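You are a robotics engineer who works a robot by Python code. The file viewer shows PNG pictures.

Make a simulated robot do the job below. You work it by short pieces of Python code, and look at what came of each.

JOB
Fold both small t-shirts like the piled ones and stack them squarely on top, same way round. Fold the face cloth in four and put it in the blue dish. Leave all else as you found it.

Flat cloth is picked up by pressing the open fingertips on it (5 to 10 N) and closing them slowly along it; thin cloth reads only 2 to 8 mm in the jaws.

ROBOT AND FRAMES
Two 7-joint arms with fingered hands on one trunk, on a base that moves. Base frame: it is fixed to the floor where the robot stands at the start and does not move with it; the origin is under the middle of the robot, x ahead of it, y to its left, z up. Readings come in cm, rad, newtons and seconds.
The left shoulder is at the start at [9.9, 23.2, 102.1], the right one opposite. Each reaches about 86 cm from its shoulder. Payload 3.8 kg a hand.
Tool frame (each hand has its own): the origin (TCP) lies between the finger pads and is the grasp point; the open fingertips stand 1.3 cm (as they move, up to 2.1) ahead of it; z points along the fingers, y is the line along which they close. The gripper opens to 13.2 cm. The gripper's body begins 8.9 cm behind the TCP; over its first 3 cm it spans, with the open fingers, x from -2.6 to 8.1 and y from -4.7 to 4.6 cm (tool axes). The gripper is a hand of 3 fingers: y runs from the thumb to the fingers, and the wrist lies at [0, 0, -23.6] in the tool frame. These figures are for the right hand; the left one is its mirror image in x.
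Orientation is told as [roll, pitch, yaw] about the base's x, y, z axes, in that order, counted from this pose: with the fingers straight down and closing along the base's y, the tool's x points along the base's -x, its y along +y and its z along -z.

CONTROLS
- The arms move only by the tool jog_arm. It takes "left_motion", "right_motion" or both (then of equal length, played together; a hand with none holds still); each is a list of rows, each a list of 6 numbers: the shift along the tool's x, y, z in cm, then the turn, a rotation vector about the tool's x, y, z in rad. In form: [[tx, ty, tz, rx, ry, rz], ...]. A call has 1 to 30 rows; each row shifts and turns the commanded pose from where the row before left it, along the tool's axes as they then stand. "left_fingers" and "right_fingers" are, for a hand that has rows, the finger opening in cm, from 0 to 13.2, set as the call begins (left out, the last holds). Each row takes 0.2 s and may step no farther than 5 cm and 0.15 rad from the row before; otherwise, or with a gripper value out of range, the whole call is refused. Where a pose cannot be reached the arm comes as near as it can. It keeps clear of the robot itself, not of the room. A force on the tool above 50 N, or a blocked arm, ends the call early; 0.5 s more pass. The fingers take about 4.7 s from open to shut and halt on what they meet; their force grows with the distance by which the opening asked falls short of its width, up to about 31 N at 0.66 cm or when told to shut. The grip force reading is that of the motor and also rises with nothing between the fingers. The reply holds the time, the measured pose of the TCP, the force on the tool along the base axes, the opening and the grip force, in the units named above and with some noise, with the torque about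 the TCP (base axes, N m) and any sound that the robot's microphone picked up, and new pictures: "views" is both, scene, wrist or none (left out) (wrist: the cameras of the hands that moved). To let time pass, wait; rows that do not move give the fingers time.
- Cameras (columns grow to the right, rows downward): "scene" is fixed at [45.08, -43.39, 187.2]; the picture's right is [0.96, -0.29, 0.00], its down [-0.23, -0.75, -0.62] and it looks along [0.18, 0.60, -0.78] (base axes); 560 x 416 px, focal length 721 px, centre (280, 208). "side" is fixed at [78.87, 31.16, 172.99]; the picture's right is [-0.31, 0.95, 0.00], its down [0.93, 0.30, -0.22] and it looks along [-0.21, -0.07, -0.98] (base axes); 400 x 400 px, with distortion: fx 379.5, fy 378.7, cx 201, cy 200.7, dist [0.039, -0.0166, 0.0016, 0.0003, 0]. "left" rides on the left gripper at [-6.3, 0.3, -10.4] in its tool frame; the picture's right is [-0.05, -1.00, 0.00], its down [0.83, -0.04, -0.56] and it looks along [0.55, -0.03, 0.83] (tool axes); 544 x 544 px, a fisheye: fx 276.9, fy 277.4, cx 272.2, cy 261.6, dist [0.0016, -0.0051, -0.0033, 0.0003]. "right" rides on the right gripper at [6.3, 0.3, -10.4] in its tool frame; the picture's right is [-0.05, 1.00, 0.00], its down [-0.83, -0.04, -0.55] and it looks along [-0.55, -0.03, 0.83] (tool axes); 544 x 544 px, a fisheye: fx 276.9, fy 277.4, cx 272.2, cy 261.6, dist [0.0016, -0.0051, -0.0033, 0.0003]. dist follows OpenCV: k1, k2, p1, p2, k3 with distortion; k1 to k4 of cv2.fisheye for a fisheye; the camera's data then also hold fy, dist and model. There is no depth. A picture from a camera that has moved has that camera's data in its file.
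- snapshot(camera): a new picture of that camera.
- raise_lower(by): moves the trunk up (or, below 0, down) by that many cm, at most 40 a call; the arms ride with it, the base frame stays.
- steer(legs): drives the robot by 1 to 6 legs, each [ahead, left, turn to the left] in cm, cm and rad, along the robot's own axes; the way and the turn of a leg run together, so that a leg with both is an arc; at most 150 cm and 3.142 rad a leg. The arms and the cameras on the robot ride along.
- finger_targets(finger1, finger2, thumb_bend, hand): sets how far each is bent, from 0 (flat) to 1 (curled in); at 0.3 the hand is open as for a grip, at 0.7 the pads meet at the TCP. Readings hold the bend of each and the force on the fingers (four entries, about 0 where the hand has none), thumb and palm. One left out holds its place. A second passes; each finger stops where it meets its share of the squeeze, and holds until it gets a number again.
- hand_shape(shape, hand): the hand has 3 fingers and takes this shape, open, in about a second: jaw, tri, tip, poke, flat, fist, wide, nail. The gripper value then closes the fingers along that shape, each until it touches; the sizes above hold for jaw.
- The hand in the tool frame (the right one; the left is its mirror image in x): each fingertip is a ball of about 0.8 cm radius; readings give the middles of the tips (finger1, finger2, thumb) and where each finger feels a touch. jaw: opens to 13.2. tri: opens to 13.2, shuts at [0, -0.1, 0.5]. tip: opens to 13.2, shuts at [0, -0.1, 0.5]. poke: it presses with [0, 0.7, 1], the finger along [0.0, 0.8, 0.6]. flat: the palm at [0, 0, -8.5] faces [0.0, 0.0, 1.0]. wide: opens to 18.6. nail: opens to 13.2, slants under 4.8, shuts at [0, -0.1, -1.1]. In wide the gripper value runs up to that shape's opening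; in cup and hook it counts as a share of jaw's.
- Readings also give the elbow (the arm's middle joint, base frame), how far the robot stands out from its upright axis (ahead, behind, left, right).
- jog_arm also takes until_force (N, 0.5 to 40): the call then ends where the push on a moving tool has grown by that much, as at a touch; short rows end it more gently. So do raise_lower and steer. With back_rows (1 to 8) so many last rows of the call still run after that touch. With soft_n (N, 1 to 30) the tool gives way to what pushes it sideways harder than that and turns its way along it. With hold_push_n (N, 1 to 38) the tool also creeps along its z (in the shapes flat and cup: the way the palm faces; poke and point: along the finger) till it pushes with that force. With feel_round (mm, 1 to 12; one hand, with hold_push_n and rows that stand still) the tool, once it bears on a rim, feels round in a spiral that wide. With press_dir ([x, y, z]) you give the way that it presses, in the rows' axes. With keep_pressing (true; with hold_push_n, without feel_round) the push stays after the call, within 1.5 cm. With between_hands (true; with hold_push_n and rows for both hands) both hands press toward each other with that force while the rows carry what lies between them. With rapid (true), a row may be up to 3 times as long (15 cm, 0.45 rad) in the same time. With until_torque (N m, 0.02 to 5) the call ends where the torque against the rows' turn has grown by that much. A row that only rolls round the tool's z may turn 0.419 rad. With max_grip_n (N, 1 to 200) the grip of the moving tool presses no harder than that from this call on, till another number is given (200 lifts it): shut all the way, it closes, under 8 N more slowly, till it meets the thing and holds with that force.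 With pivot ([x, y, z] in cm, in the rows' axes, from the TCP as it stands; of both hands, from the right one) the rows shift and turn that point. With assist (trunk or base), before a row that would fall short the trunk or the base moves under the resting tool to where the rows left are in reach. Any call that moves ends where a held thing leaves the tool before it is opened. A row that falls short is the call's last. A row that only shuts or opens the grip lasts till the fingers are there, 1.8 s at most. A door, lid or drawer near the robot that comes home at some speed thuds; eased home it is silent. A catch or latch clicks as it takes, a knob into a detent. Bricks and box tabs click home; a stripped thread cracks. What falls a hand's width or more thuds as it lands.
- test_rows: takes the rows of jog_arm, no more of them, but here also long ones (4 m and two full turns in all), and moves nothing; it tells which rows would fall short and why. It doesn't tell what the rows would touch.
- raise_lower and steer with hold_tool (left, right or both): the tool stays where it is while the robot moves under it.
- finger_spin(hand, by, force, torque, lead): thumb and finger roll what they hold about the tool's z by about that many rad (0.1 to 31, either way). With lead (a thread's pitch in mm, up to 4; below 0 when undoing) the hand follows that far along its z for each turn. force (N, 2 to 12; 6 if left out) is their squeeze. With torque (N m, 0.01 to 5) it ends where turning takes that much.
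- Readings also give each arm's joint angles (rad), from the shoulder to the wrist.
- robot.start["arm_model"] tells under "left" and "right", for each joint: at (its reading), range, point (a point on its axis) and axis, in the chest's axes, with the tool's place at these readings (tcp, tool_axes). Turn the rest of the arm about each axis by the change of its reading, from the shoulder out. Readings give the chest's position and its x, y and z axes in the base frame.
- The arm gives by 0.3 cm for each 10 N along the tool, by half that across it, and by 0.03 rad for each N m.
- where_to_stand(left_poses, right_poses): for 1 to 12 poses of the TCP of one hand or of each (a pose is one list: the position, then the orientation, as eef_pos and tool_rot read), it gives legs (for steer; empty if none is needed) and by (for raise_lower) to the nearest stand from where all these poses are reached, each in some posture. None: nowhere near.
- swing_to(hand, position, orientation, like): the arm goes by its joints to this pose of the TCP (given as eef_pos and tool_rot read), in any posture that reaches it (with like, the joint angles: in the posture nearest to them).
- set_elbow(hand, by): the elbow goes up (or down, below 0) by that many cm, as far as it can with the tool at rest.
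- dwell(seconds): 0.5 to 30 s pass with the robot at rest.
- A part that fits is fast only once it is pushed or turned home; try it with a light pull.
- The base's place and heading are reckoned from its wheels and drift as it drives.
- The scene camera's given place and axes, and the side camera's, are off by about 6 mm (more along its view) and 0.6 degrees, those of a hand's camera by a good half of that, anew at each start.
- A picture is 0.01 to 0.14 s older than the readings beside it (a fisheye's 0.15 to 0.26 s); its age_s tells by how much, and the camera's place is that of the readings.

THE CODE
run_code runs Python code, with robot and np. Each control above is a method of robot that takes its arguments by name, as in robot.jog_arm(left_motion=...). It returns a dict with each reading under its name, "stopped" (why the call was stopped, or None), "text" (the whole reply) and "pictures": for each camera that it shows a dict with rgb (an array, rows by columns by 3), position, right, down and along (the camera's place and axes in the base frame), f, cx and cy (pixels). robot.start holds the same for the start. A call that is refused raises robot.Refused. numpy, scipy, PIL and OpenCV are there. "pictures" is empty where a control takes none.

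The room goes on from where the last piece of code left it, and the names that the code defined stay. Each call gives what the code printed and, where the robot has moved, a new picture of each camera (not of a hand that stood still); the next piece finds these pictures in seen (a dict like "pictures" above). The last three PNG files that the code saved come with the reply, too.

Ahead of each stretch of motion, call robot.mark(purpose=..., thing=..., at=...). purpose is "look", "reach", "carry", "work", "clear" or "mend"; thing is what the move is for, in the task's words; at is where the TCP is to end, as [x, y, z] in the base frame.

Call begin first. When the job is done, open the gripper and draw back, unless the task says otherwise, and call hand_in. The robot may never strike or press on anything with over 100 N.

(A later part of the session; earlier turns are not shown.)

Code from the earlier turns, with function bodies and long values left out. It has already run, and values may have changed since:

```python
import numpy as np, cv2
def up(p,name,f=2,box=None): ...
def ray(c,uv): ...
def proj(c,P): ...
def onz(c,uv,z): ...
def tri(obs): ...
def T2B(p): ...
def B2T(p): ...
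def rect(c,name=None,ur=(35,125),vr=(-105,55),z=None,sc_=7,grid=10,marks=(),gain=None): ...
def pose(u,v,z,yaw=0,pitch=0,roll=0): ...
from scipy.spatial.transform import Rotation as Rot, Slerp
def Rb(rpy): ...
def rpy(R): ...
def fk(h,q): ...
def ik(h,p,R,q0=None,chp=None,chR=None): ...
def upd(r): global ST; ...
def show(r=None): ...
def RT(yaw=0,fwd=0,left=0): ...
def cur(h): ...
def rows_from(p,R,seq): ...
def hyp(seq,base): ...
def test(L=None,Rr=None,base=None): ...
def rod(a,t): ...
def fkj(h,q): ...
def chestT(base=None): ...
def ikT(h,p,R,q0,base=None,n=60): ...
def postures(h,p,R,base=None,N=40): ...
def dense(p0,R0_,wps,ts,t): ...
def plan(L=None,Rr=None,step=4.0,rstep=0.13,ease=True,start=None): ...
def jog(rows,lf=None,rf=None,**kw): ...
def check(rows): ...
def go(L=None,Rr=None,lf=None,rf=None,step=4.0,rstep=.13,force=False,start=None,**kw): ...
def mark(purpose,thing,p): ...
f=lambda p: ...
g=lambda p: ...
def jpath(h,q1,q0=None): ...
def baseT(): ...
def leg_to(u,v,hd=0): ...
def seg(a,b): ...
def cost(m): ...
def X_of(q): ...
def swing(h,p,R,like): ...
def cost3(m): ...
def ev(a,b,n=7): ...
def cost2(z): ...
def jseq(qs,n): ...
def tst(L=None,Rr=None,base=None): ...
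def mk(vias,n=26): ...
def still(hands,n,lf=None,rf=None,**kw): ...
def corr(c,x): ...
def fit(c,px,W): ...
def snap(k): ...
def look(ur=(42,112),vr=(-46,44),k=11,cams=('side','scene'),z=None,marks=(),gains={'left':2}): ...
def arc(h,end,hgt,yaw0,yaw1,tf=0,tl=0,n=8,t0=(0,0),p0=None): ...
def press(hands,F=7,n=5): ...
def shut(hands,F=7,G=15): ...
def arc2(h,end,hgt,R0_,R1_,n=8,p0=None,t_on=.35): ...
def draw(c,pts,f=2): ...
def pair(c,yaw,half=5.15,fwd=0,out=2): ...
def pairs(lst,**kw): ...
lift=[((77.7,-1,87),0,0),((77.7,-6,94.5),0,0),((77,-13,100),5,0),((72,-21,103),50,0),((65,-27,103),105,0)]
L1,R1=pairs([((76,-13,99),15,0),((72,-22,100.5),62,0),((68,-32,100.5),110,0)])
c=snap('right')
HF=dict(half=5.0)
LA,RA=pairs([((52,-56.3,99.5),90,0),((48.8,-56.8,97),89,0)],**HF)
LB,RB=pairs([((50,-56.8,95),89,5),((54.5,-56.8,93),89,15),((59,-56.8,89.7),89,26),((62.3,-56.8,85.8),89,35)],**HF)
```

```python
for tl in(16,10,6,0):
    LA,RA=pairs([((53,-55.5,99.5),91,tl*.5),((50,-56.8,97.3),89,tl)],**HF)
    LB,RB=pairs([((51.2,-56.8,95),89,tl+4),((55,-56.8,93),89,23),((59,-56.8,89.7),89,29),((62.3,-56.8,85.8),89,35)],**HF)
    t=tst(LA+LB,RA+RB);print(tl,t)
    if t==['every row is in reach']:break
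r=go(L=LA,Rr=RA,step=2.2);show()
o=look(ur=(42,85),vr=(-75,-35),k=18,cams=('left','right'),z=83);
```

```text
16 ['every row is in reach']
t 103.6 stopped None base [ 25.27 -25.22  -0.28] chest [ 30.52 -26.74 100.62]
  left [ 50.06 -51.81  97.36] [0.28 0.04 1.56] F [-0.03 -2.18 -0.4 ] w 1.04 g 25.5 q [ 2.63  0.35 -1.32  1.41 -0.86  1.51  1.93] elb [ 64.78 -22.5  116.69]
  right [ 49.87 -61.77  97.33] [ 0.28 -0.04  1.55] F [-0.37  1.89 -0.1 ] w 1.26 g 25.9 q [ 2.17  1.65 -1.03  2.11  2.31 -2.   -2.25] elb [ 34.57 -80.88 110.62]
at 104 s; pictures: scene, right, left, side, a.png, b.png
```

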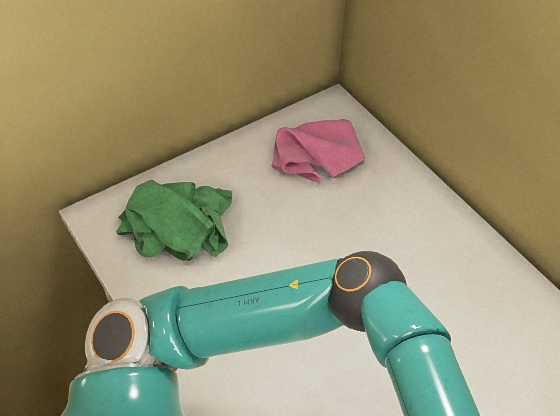

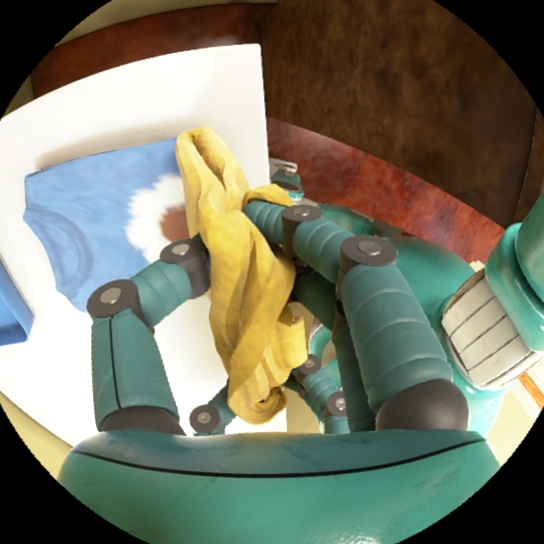

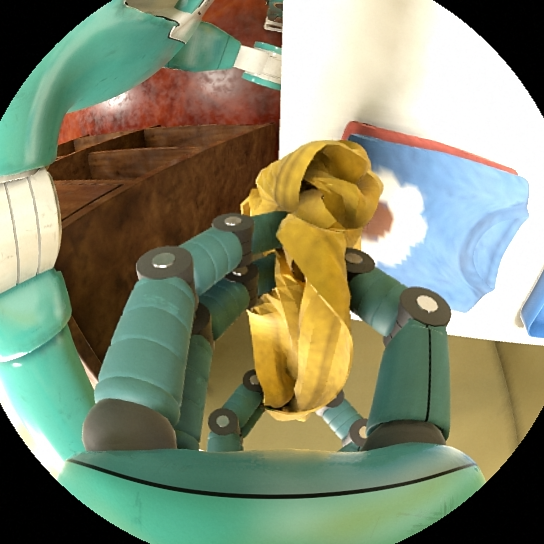

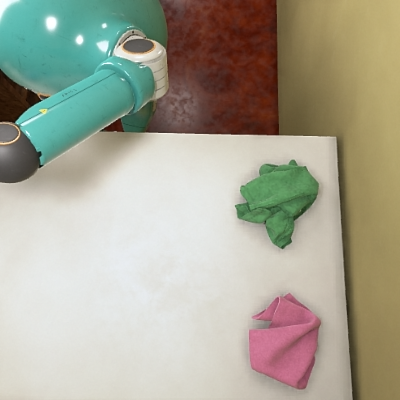

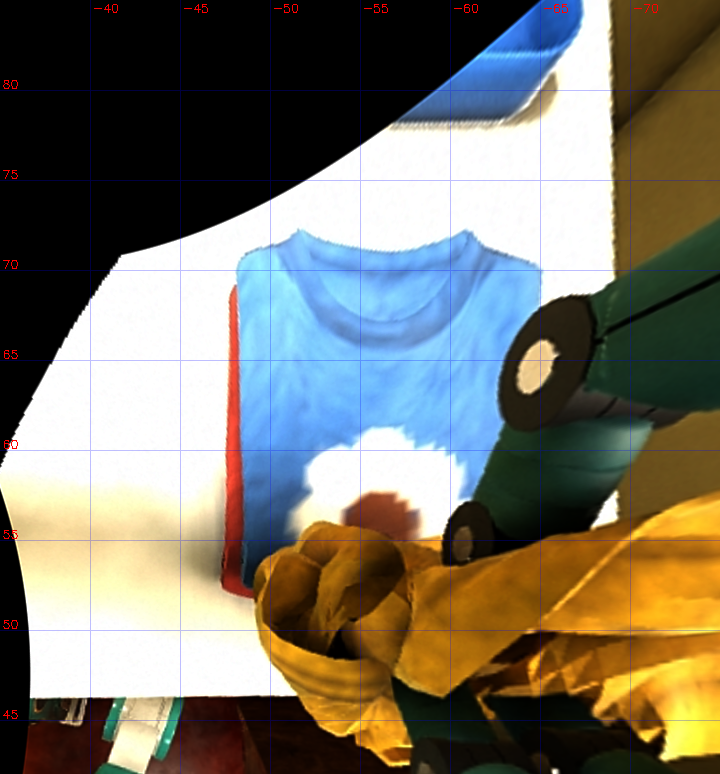

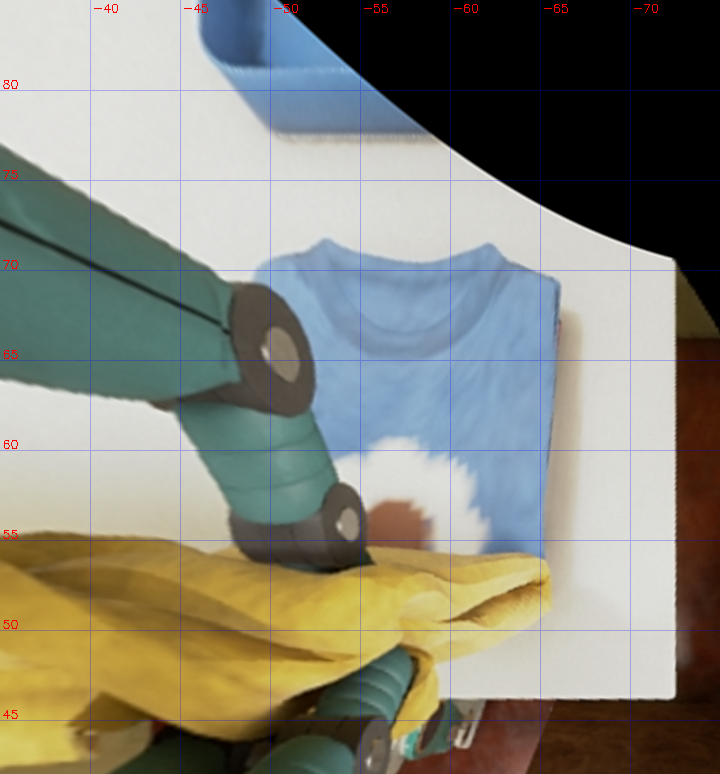

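```python
LB,RB=pairs([((51.0,-56.8,95.2),89,19),((54.8,-56.8,93.3),89,23),((59,-56.8,90),89,29),((62.0,-56.8,86.2),89,35)],**HF)
r=go(L=LB,Rr=RB,step=1.6);show()
o=look(ur=(42,85),vr=(-75,-35),k=18,cams=('left','right'),z=83.5);
```

```text
t 106.3 stopped None base [ 25.24 -25.2   -0.28] chest [ 30.49 -26.72 100.71]
  left [ 61.99 -51.73  86.13] [0.61 0.04 1.56] F [-0.13 -2.16  2.2 ] w 0.98 g 25.6 q [ 2.25  0.33 -1.37  1.02 -0.84  1.62  1.46] elb [ 69.3  -21.98 104.71]
  right [ 61.98 -61.82  86.16] [ 0.61 -0.03  1.54] F [-1.    1.55  1.1 ] w 1.22 g 26.1 q [ 2.2   1.19 -1.56  1.53  2.15 -1.97 -2.54] elb [ 48.43 -75.12 108.08]
at 106 s; pictures: scene, right, left, side, a.png, b.png
```

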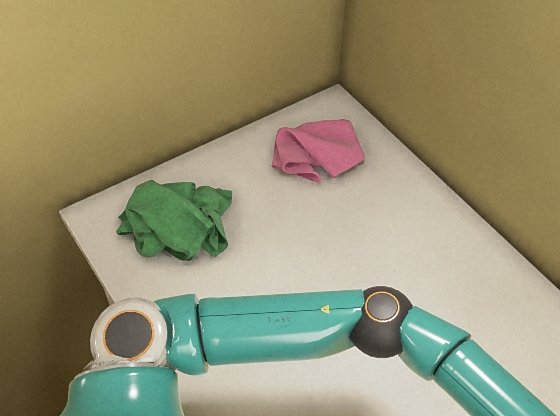

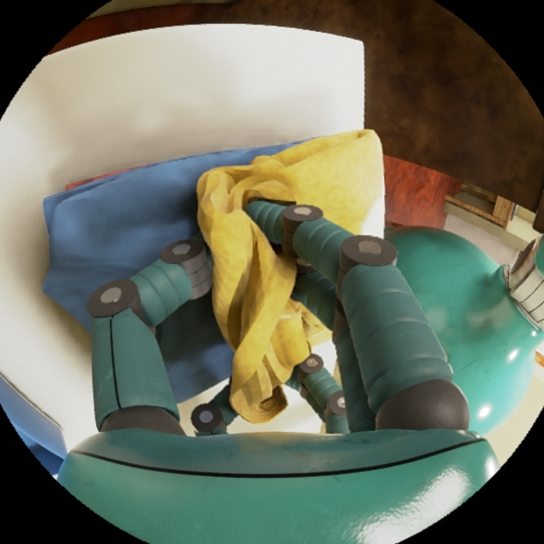

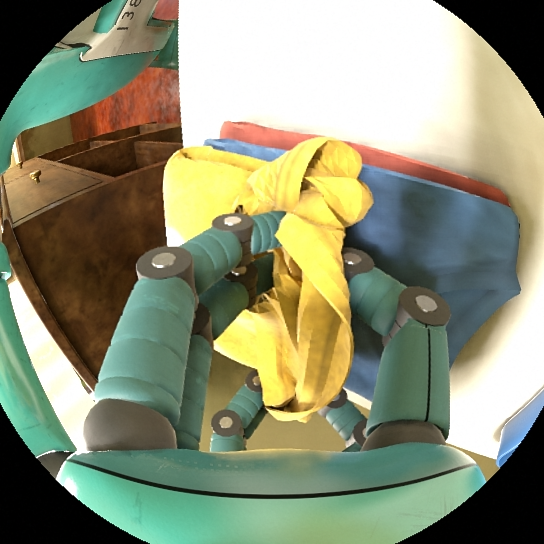

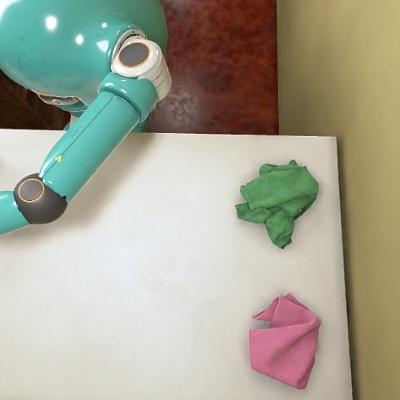

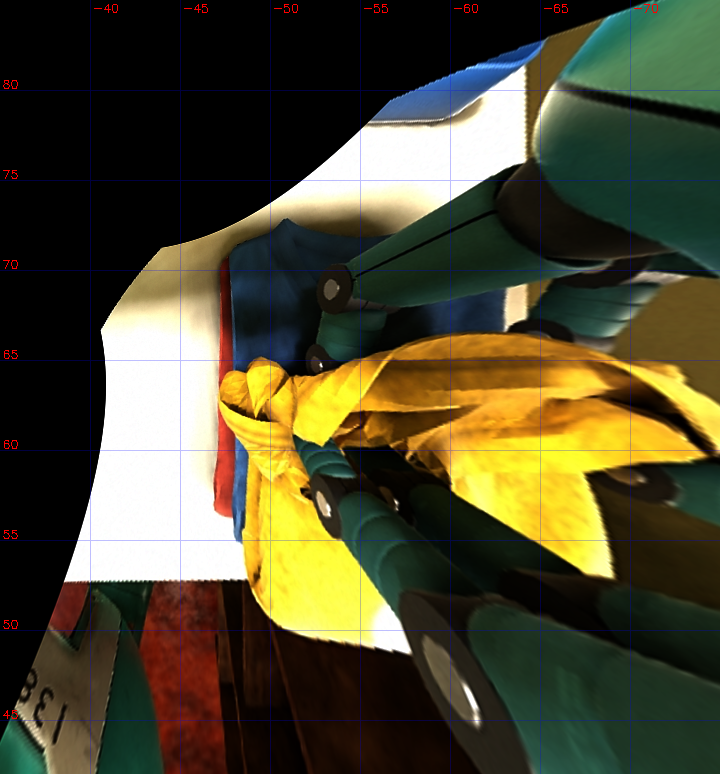

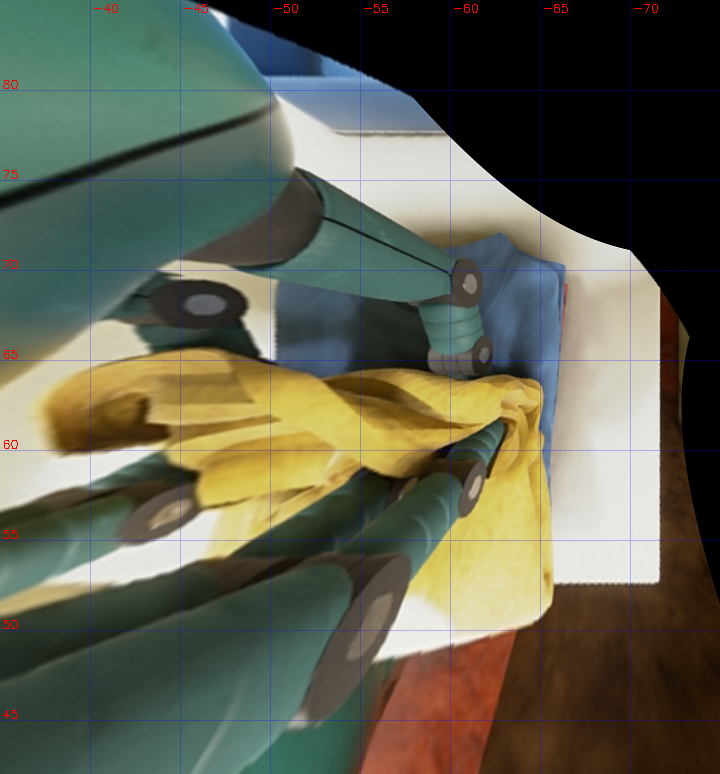

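```python
mark('clear','yellow t-shirt',(68,-61.8,92))
r=still(['left','right'],1,lf=5,rf=5);r=still(['left','right'],1);show()
up(snap('right'),'a.png',2.5,(20,90,440,430));up(snap('left'),'b.png',2.5,(110,90,530,430))
```

```text
t 108.4 stopped None base [ 25.26 -25.22  -0.28] chest [ 30.51 -26.73 100.7 ]
  left [ 62.   -51.71  86.1 ] [0.61 0.04 1.56] F [ 0.29 -0.09  0.3 ] w 3.25 g 1.5 q [ 2.25  0.33 -1.37  1.02 -0.84  1.62  1.46] elb [ 69.3  -21.98 104.71]
  right [ 61.99 -61.87  86.17] [ 0.61 -0.02  1.54] F [-0.27 -0.55  0.  ] w 5.07 g 0.0 q [ 2.2   1.19 -1.56  1.54  2.15 -1.97 -2.54] elb [ 48.43 -75.12 108.08]
at 109 s; pictures: scene, right, left, side, a.png, b.png
```

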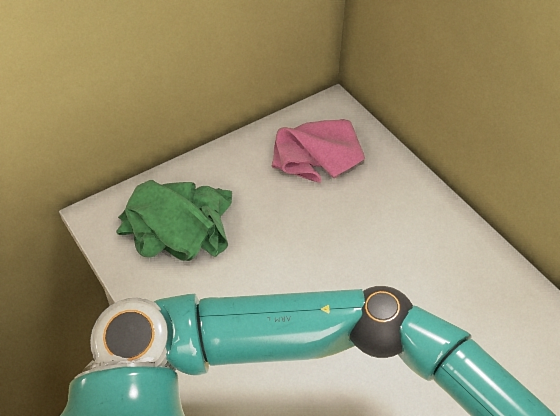

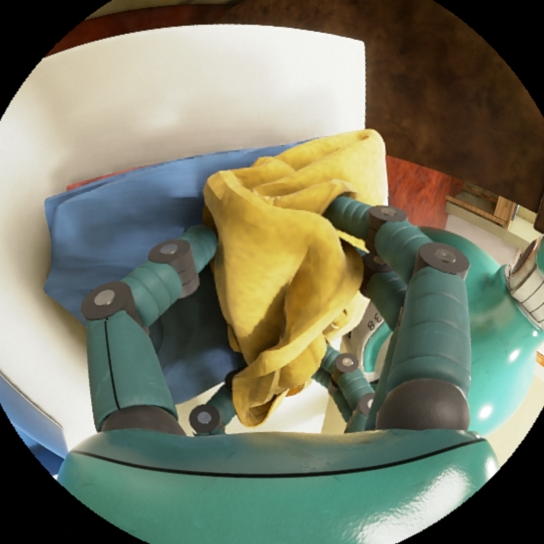

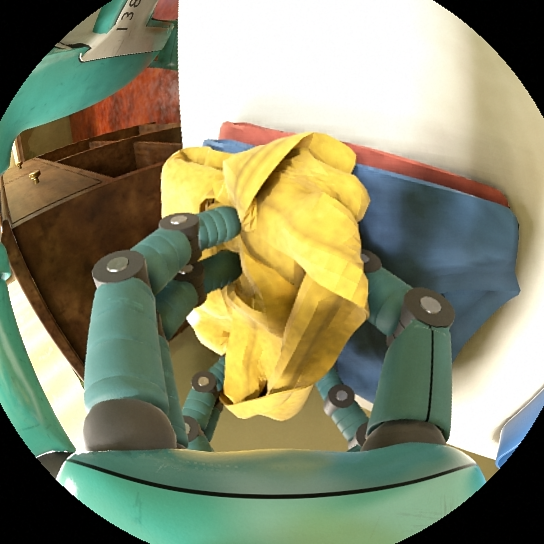

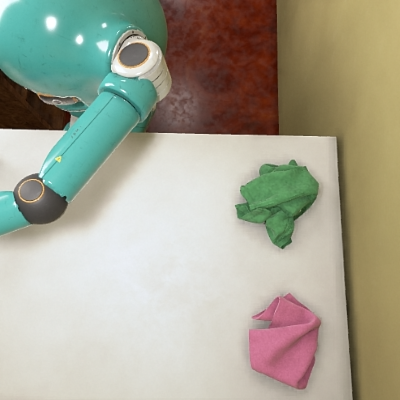

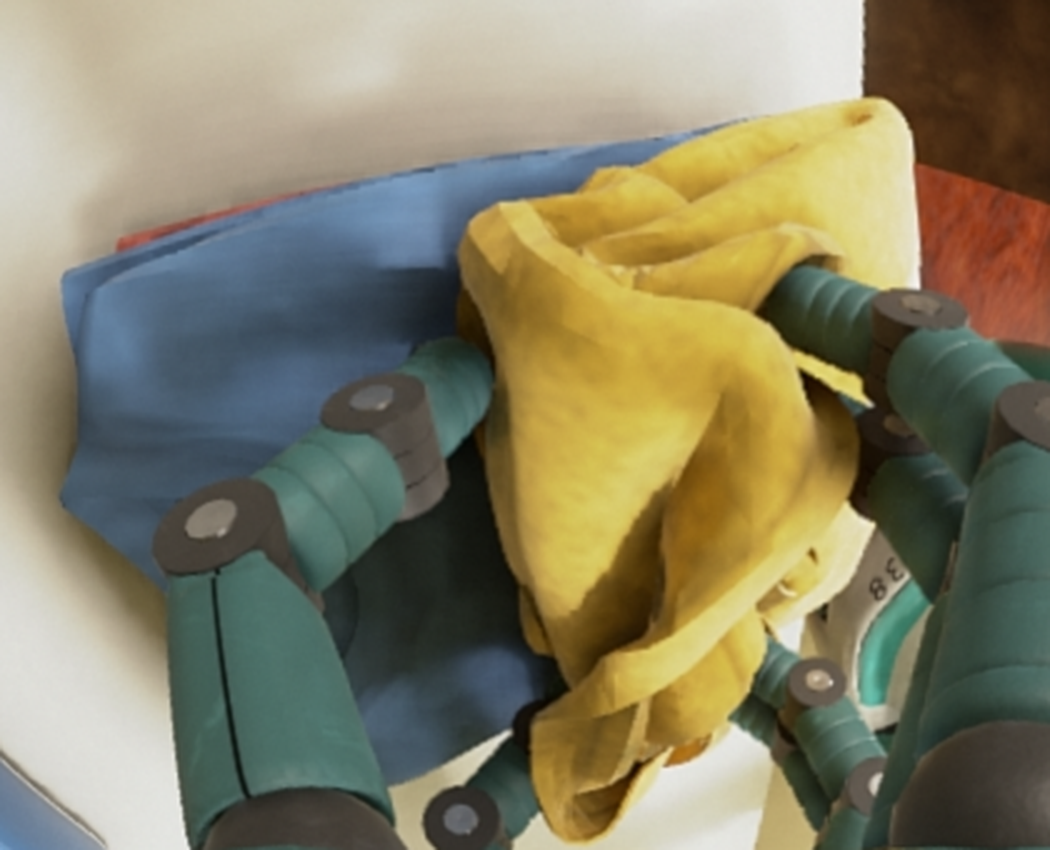

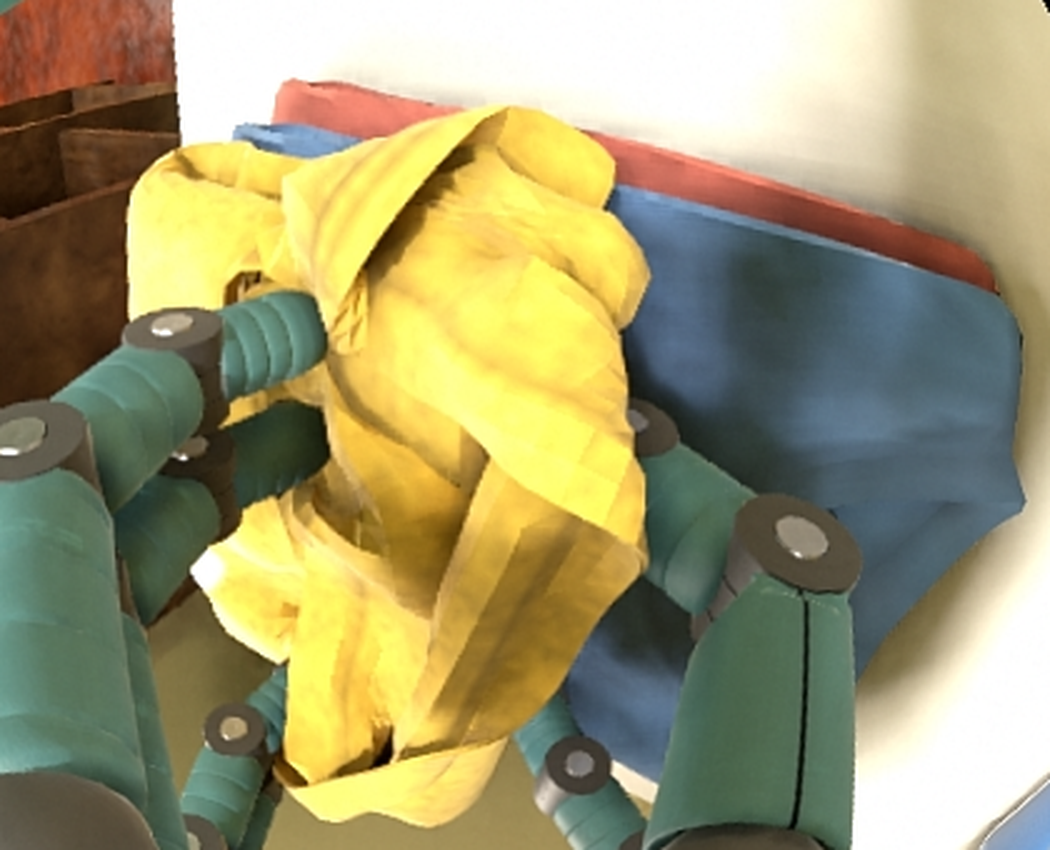

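```python
mark('work','yellow t-shirt',(68.5,-61.8,86.3))
LB,RB=pairs([((65,-56.8,86.2),89,27),((68.5,-56.8,86.3),89,18)],**HF)
r=go(L=LB,Rr=RB,step=1.0,lf=5,rf=5);show()
up(snap('right'),'a.png',2.5,(60,90,480,430));up(snap('left'),'b.png',2.5,(70,90,490,430))
```

```text
t 110.4 stopped None base [ 25.27 -25.21  -0.28] chest [ 30.52 -26.73 100.53]
  left [ 68.65 -51.84  86.27] [0.32 0.03 1.56] F [ 0.11 -0.34  0.3 ] w 3.26 g 0.2 q [ 2.35  0.34 -1.45  0.97 -1.01  1.6   1.41] elb [ 68.61 -22.21 107.7 ]
  right [ 68.38 -61.78  86.35] [ 0.32 -0.04  1.55] F [-0.43 -0.39 -0.2 ] w 5.07 g 0.0 q [ 2.23  1.19 -1.52  1.5   2.02 -1.79 -2.6 ] elb [ 48.39 -74.9  109.  ]
at 111 s; pictures: scene, right, left, side, a.png, b.png
```

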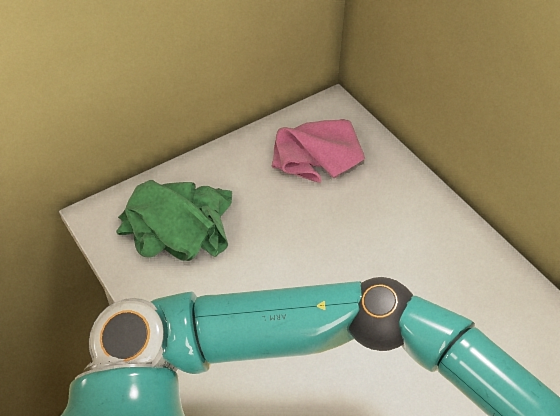

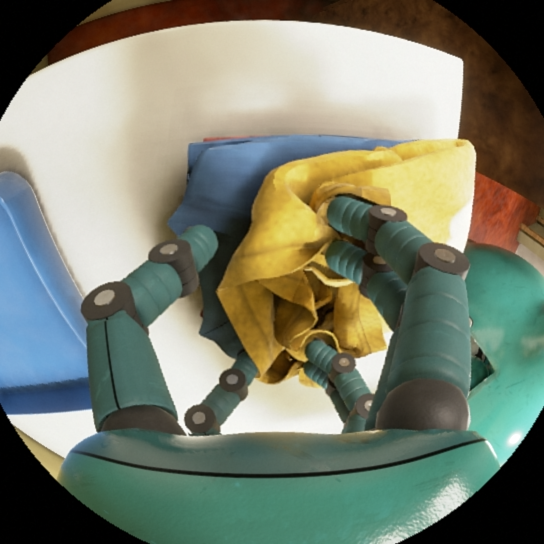

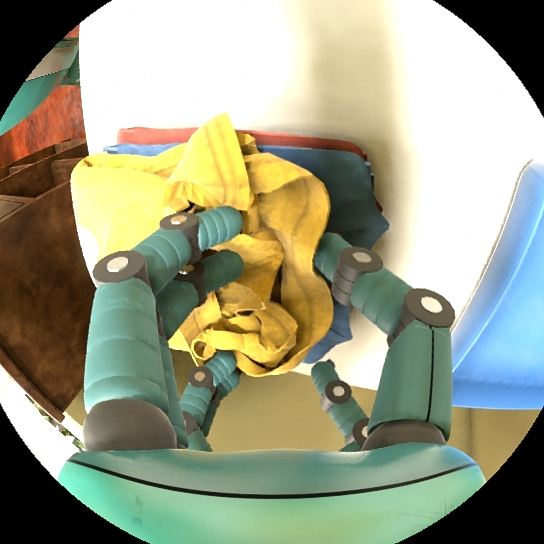

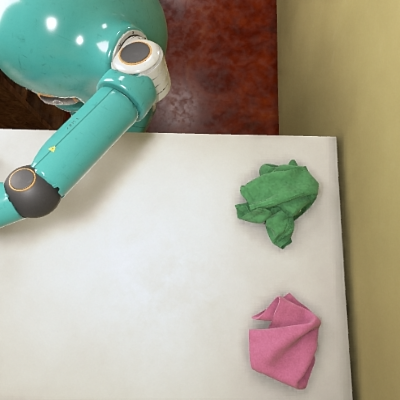

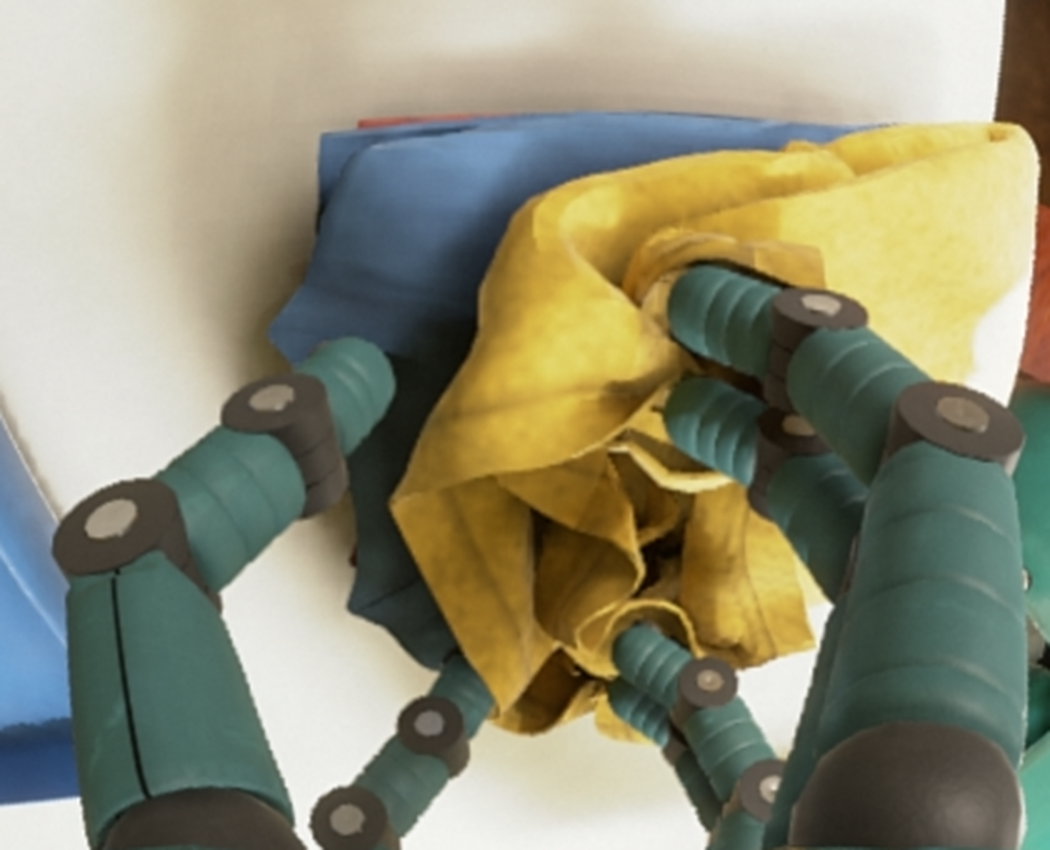

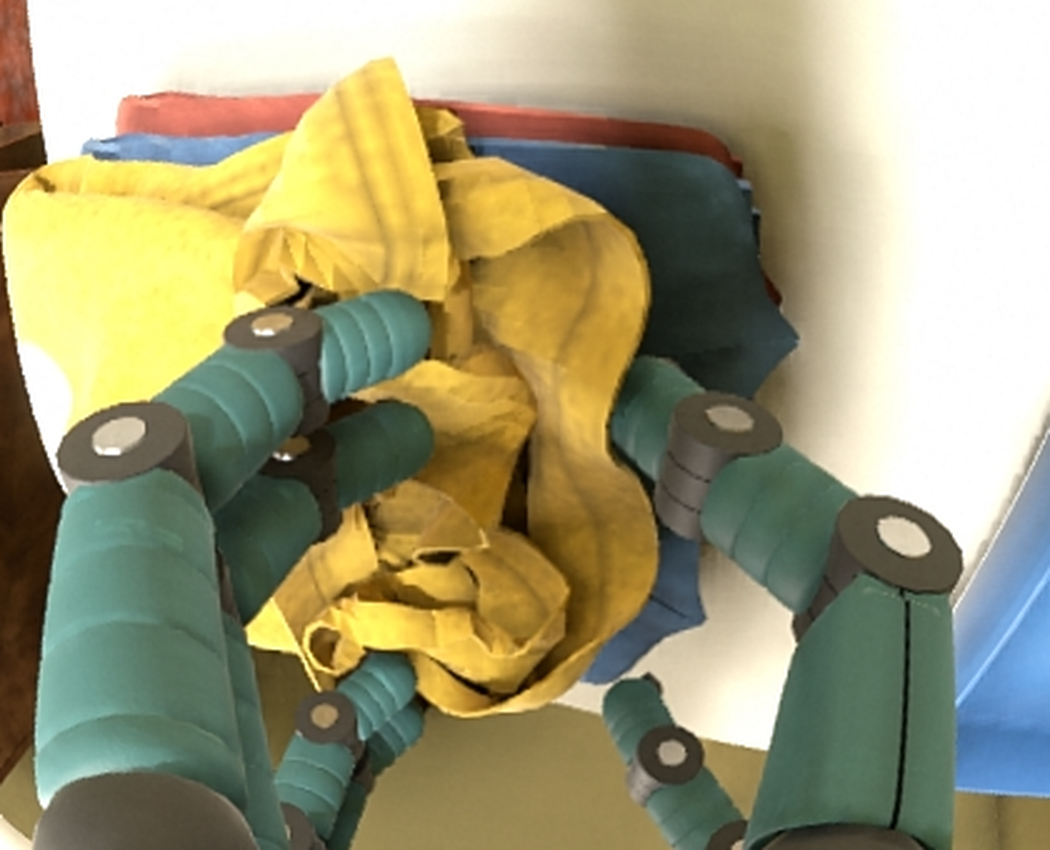

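```python
mark('work','yellow t-shirt',(75,-61.8,85.6))
LB,RB=pairs([((70,-56.8,85.7),89,10),((72.5,-56.8,85.4),89,4),((75,-56.8,85.5),89,0)],**HF)
r=go(L=LB,Rr=RB,step=1.0,lf=5.5,rf=5);show()
up(snap('right'),'a.png',2.5,(100,90,520,430));up(snap('left'),'b.png',2.5,(30,90,450,430))
```

```text
t 112.4 stopped None base [ 25.27 -25.22  -0.28] chest [ 30.52 -26.74 100.64]
  left [ 75.12 -51.82  85.46] [0.   0.04 1.55] F [-0.34 -0.42 -0.5 ] w 5.41 g 0.0 q [ 2.41  0.36 -1.55  1.03 -1.22  1.49  1.41] elb [ 68.4  -21.82 109.52]
  right [ 74.97 -61.83  85.48] [ 0.   -0.03  1.55] F [-0.34 -0.11 -0.3 ] w 5.07 g 0.0 q [ 2.22  1.21 -1.48  1.55  1.83 -1.54 -2.59] elb [ 47.85 -75.27 108.89]
at 112 s; pictures: scene, right, left, side, a.png, b.png
```

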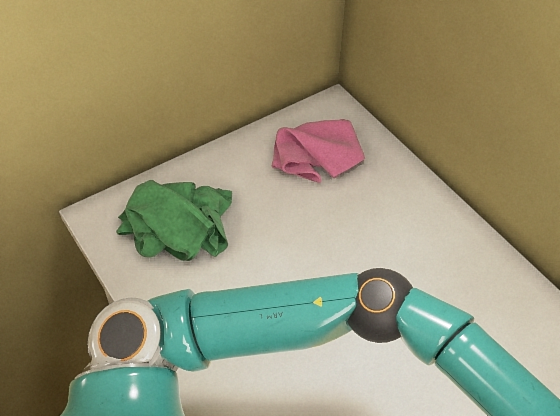

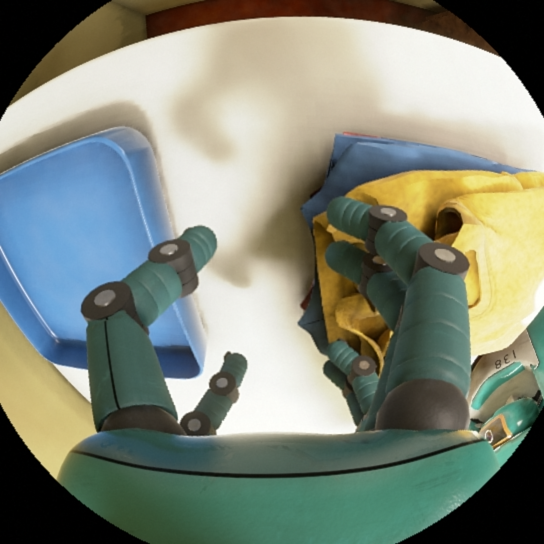

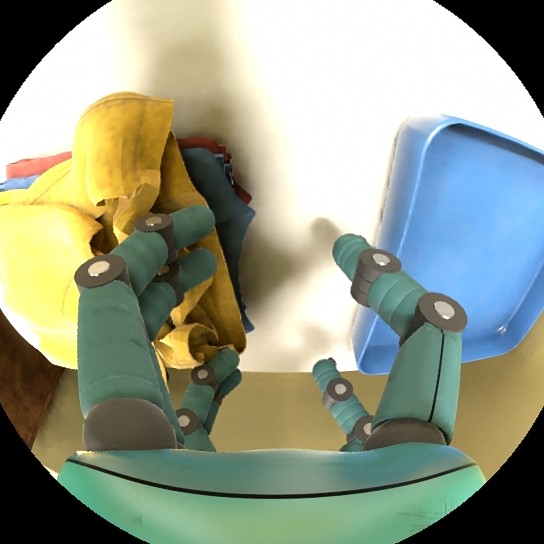

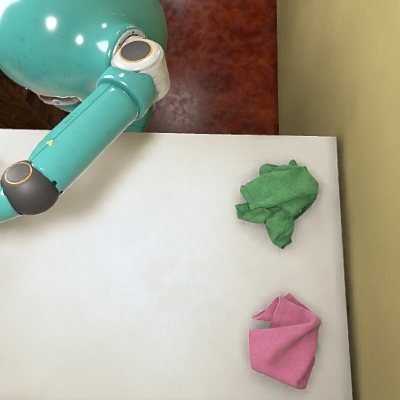

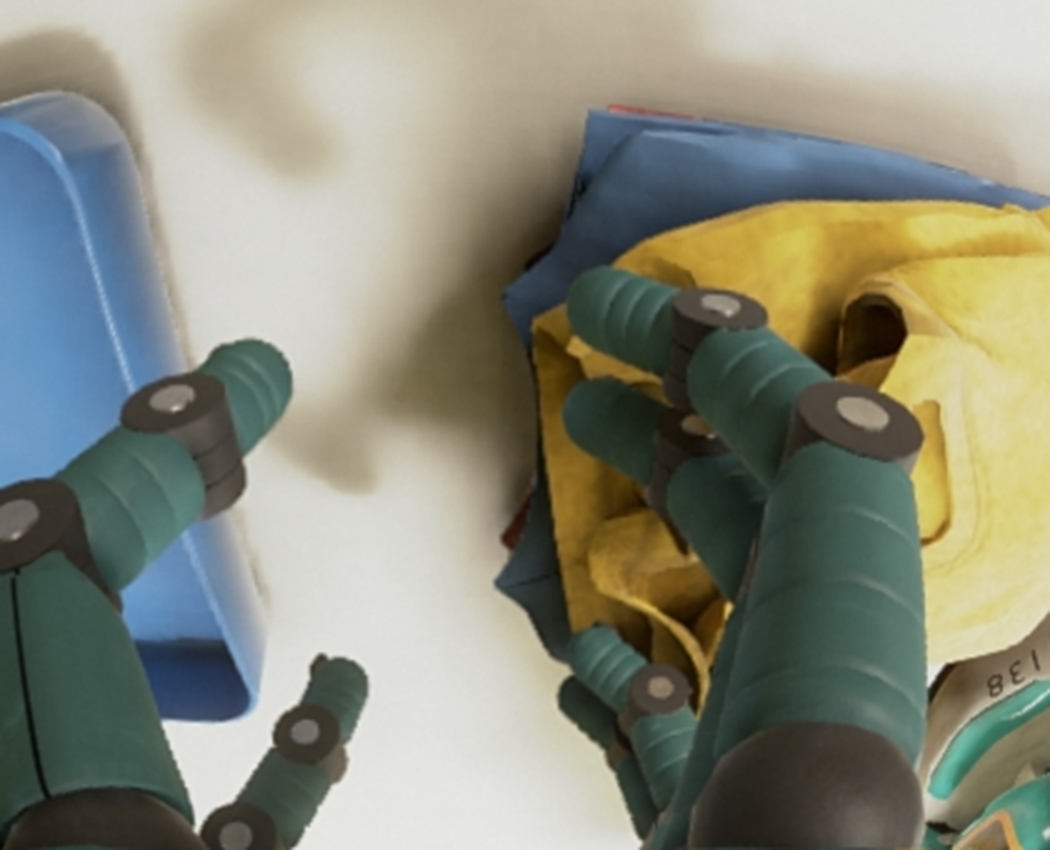

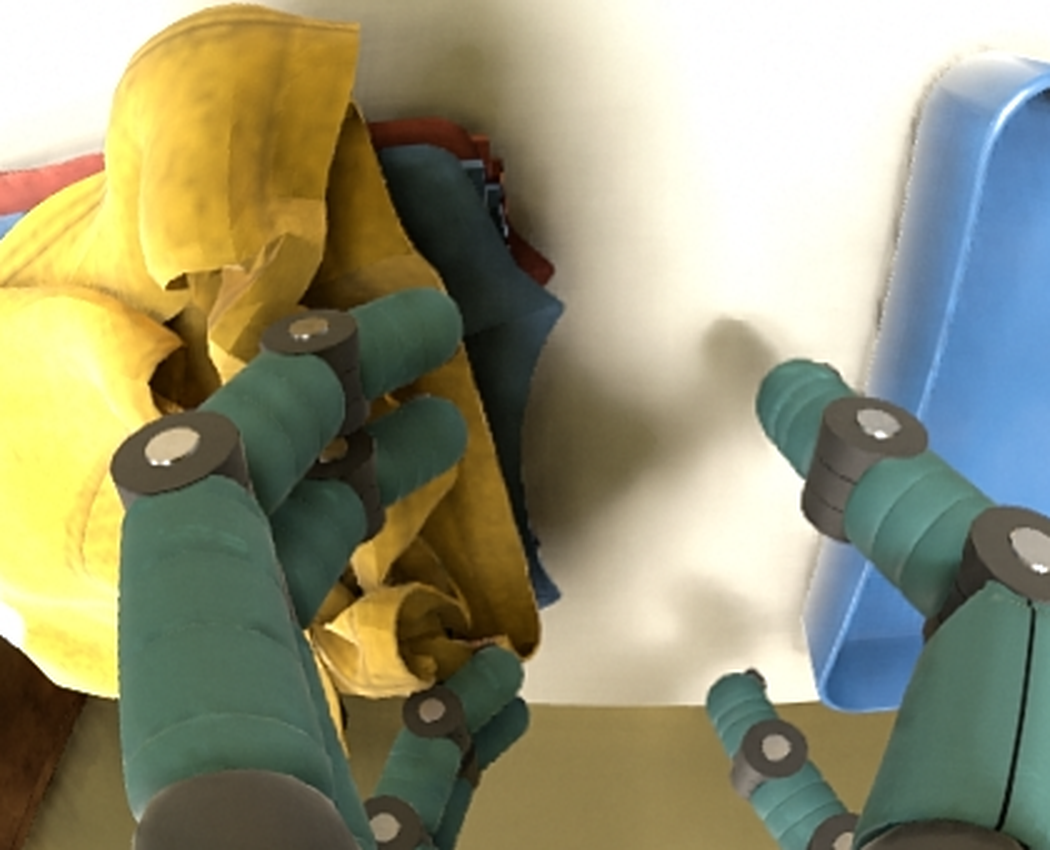

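```python
mark('clear','yellow t-shirt',(66,-63,95))
r=go(L=[((74,-51,90),RT(90)),((66,-46,95),RT(90))],Rr=[((74,-62,90),RT(90)),((66,-62,95),RT(90))],lf=9,rf=9,step=3);show()
o=look(ur=(44,82),vr=(-75,-38),k=22,cams=('left','right'),z=84.5,gains={'left':2.2});up(o['right'],'c.png',3,(130,40,460,330))
```

```text
t 114.1 stopped None base [ 25.28 -25.21  -0.28] chest [ 30.53 -26.73 100.57]
  left [ 65.95 -46.04  95.08] [-0.   -0.    1.58] F [-0.14 -0.48  0.1 ] w 8.78 g 0.0 q [ 2.61  0.56 -1.48  1.46 -1.08  1.58  1.73] elb [ 67.86 -16.33 117.11]
  right [ 65.93 -61.99  94.99] [-0.01 -0.    1.57] F [-0.04  0.22 -0.3 ] w 8.7 g 0.0 q [ 2.38  1.43 -1.39  1.83  1.96 -1.73 -2.47] elb [ 41.32 -78.   112.59]
at 114 s; pictures: scene, right, left, side, a.png, b.png, c.png
```

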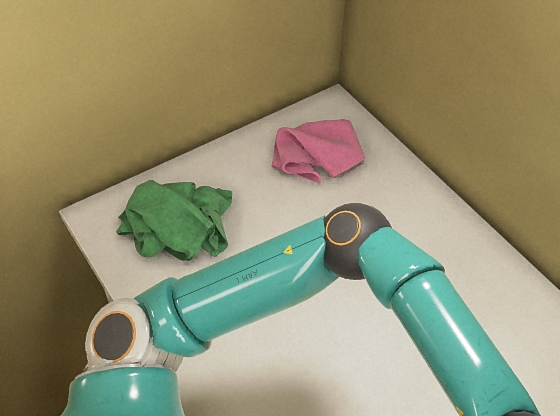

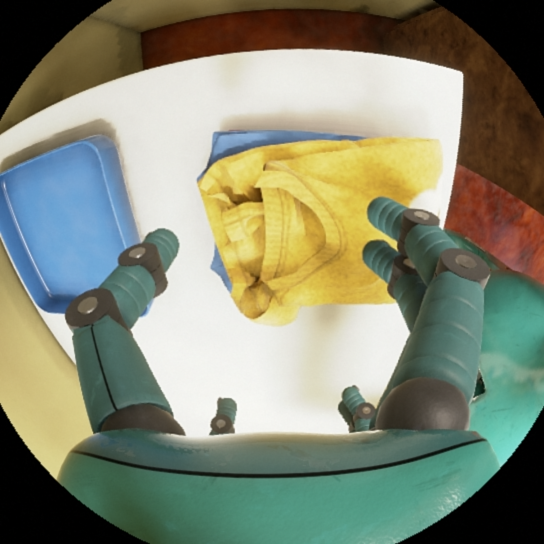

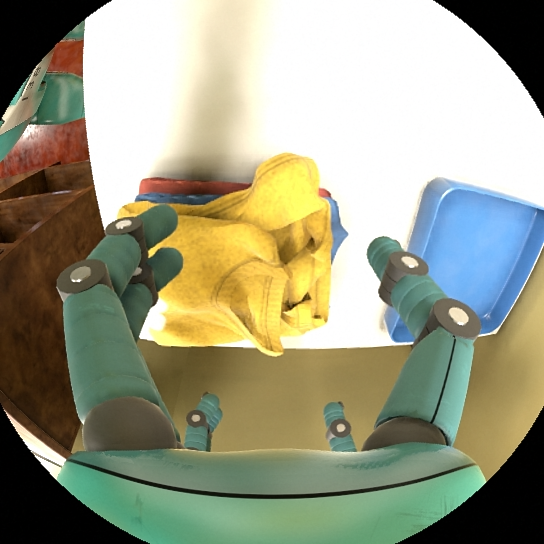

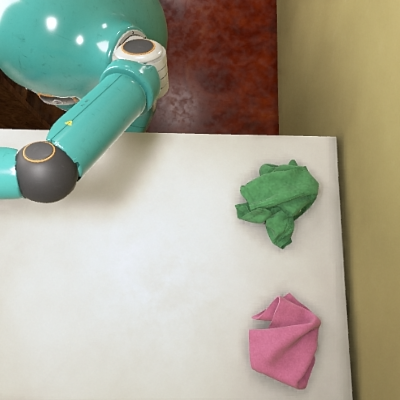

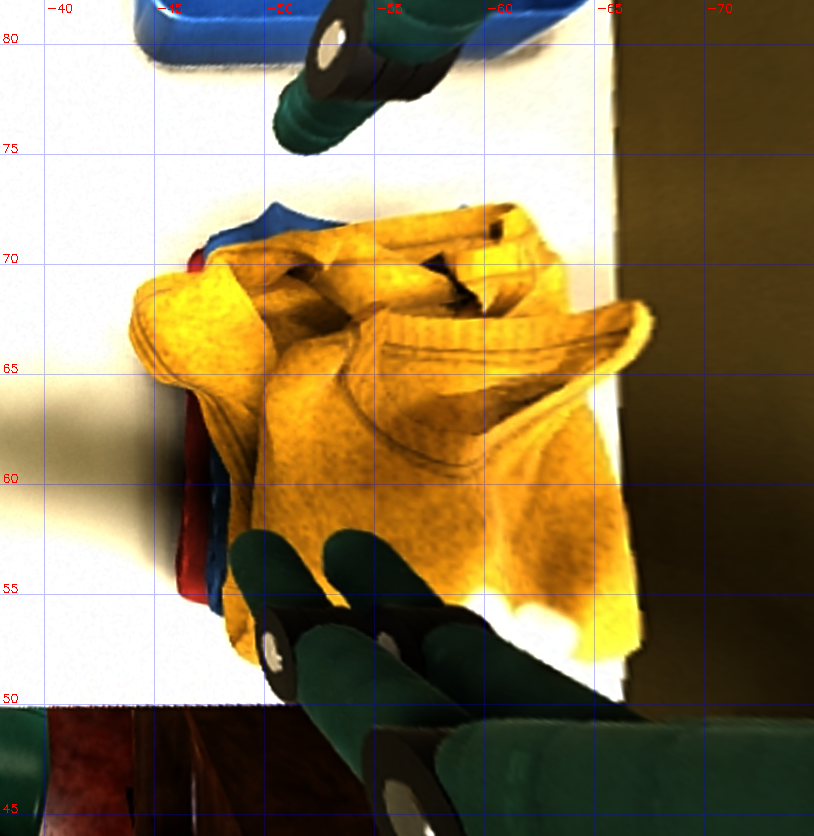

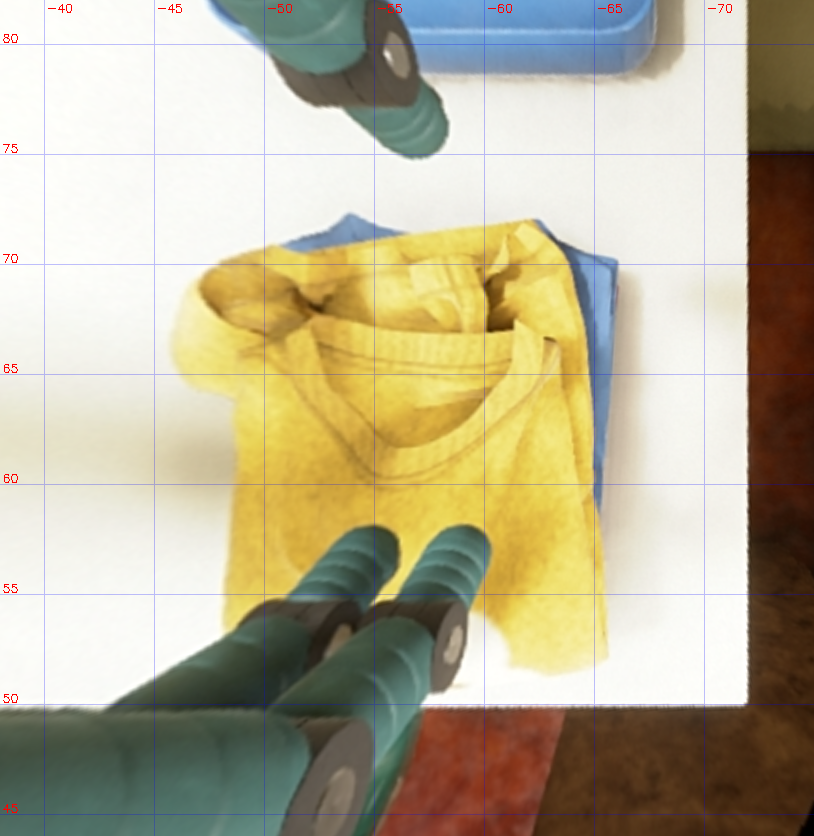

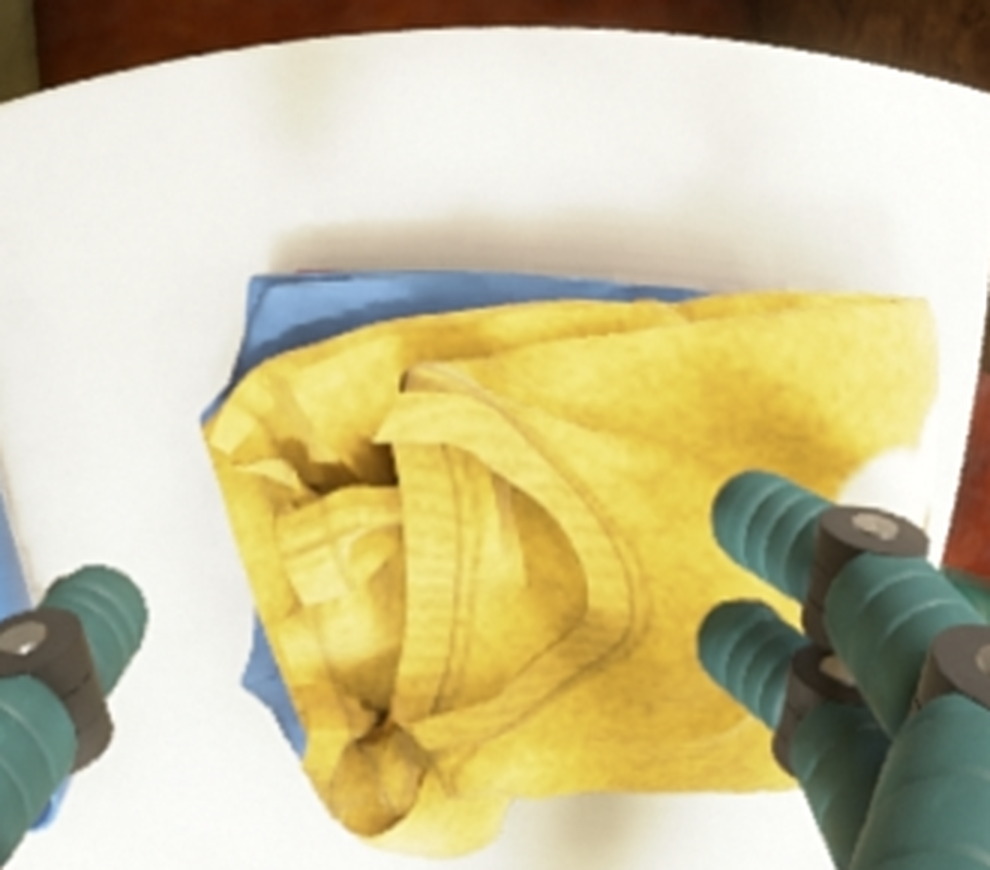

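```python
mark('mend','yellow t-shirt',(65.6,-62.3,86.2))
L=[((66.4,-51,90),RT(90,-22,-1)),((66.2,-52.2,87.5),RT(90,-30,-2))]
Rr=[((67,-62.3,90.5),RT(90,-22,1)),((66.9,-62.5,88.4),RT(90,-30,2))]
r=go(L=L,Rr=Rr,lf=3.5,rf=3.5,step=1.2,rstep=.06);show()
up(snap('right'),'a.png',3,(110,110,440,410));up(snap('left'),'b.png',3,(110,110,440,410))
```

```text
t 116.4 stopped None base [ 25.26 -25.22  -0.28] chest [ 30.51 -26.73 100.6 ]
  left [ 66.13 -52.18  87.45] [0.52 0.04 1.57] F [-0.25 -0.13  0.4 ] w 3.47 g 0.1 q [ 2.32  0.3  -1.41  0.86 -0.87  1.68  1.38] elb [ 68.33 -23.15 106.3 ]
  right [ 66.86 -62.49  88.46] [ 0.53 -0.03  1.56] F [-0.62 -0.33  0.  ] w 3.6 g 0.1 q [ 2.24  1.1  -1.54  1.34  2.09 -2.01 -2.66] elb [ 50.5  -73.04 108.8 ]
at 117 s; pictures: scene, right, left, side, a.png, b.png
```

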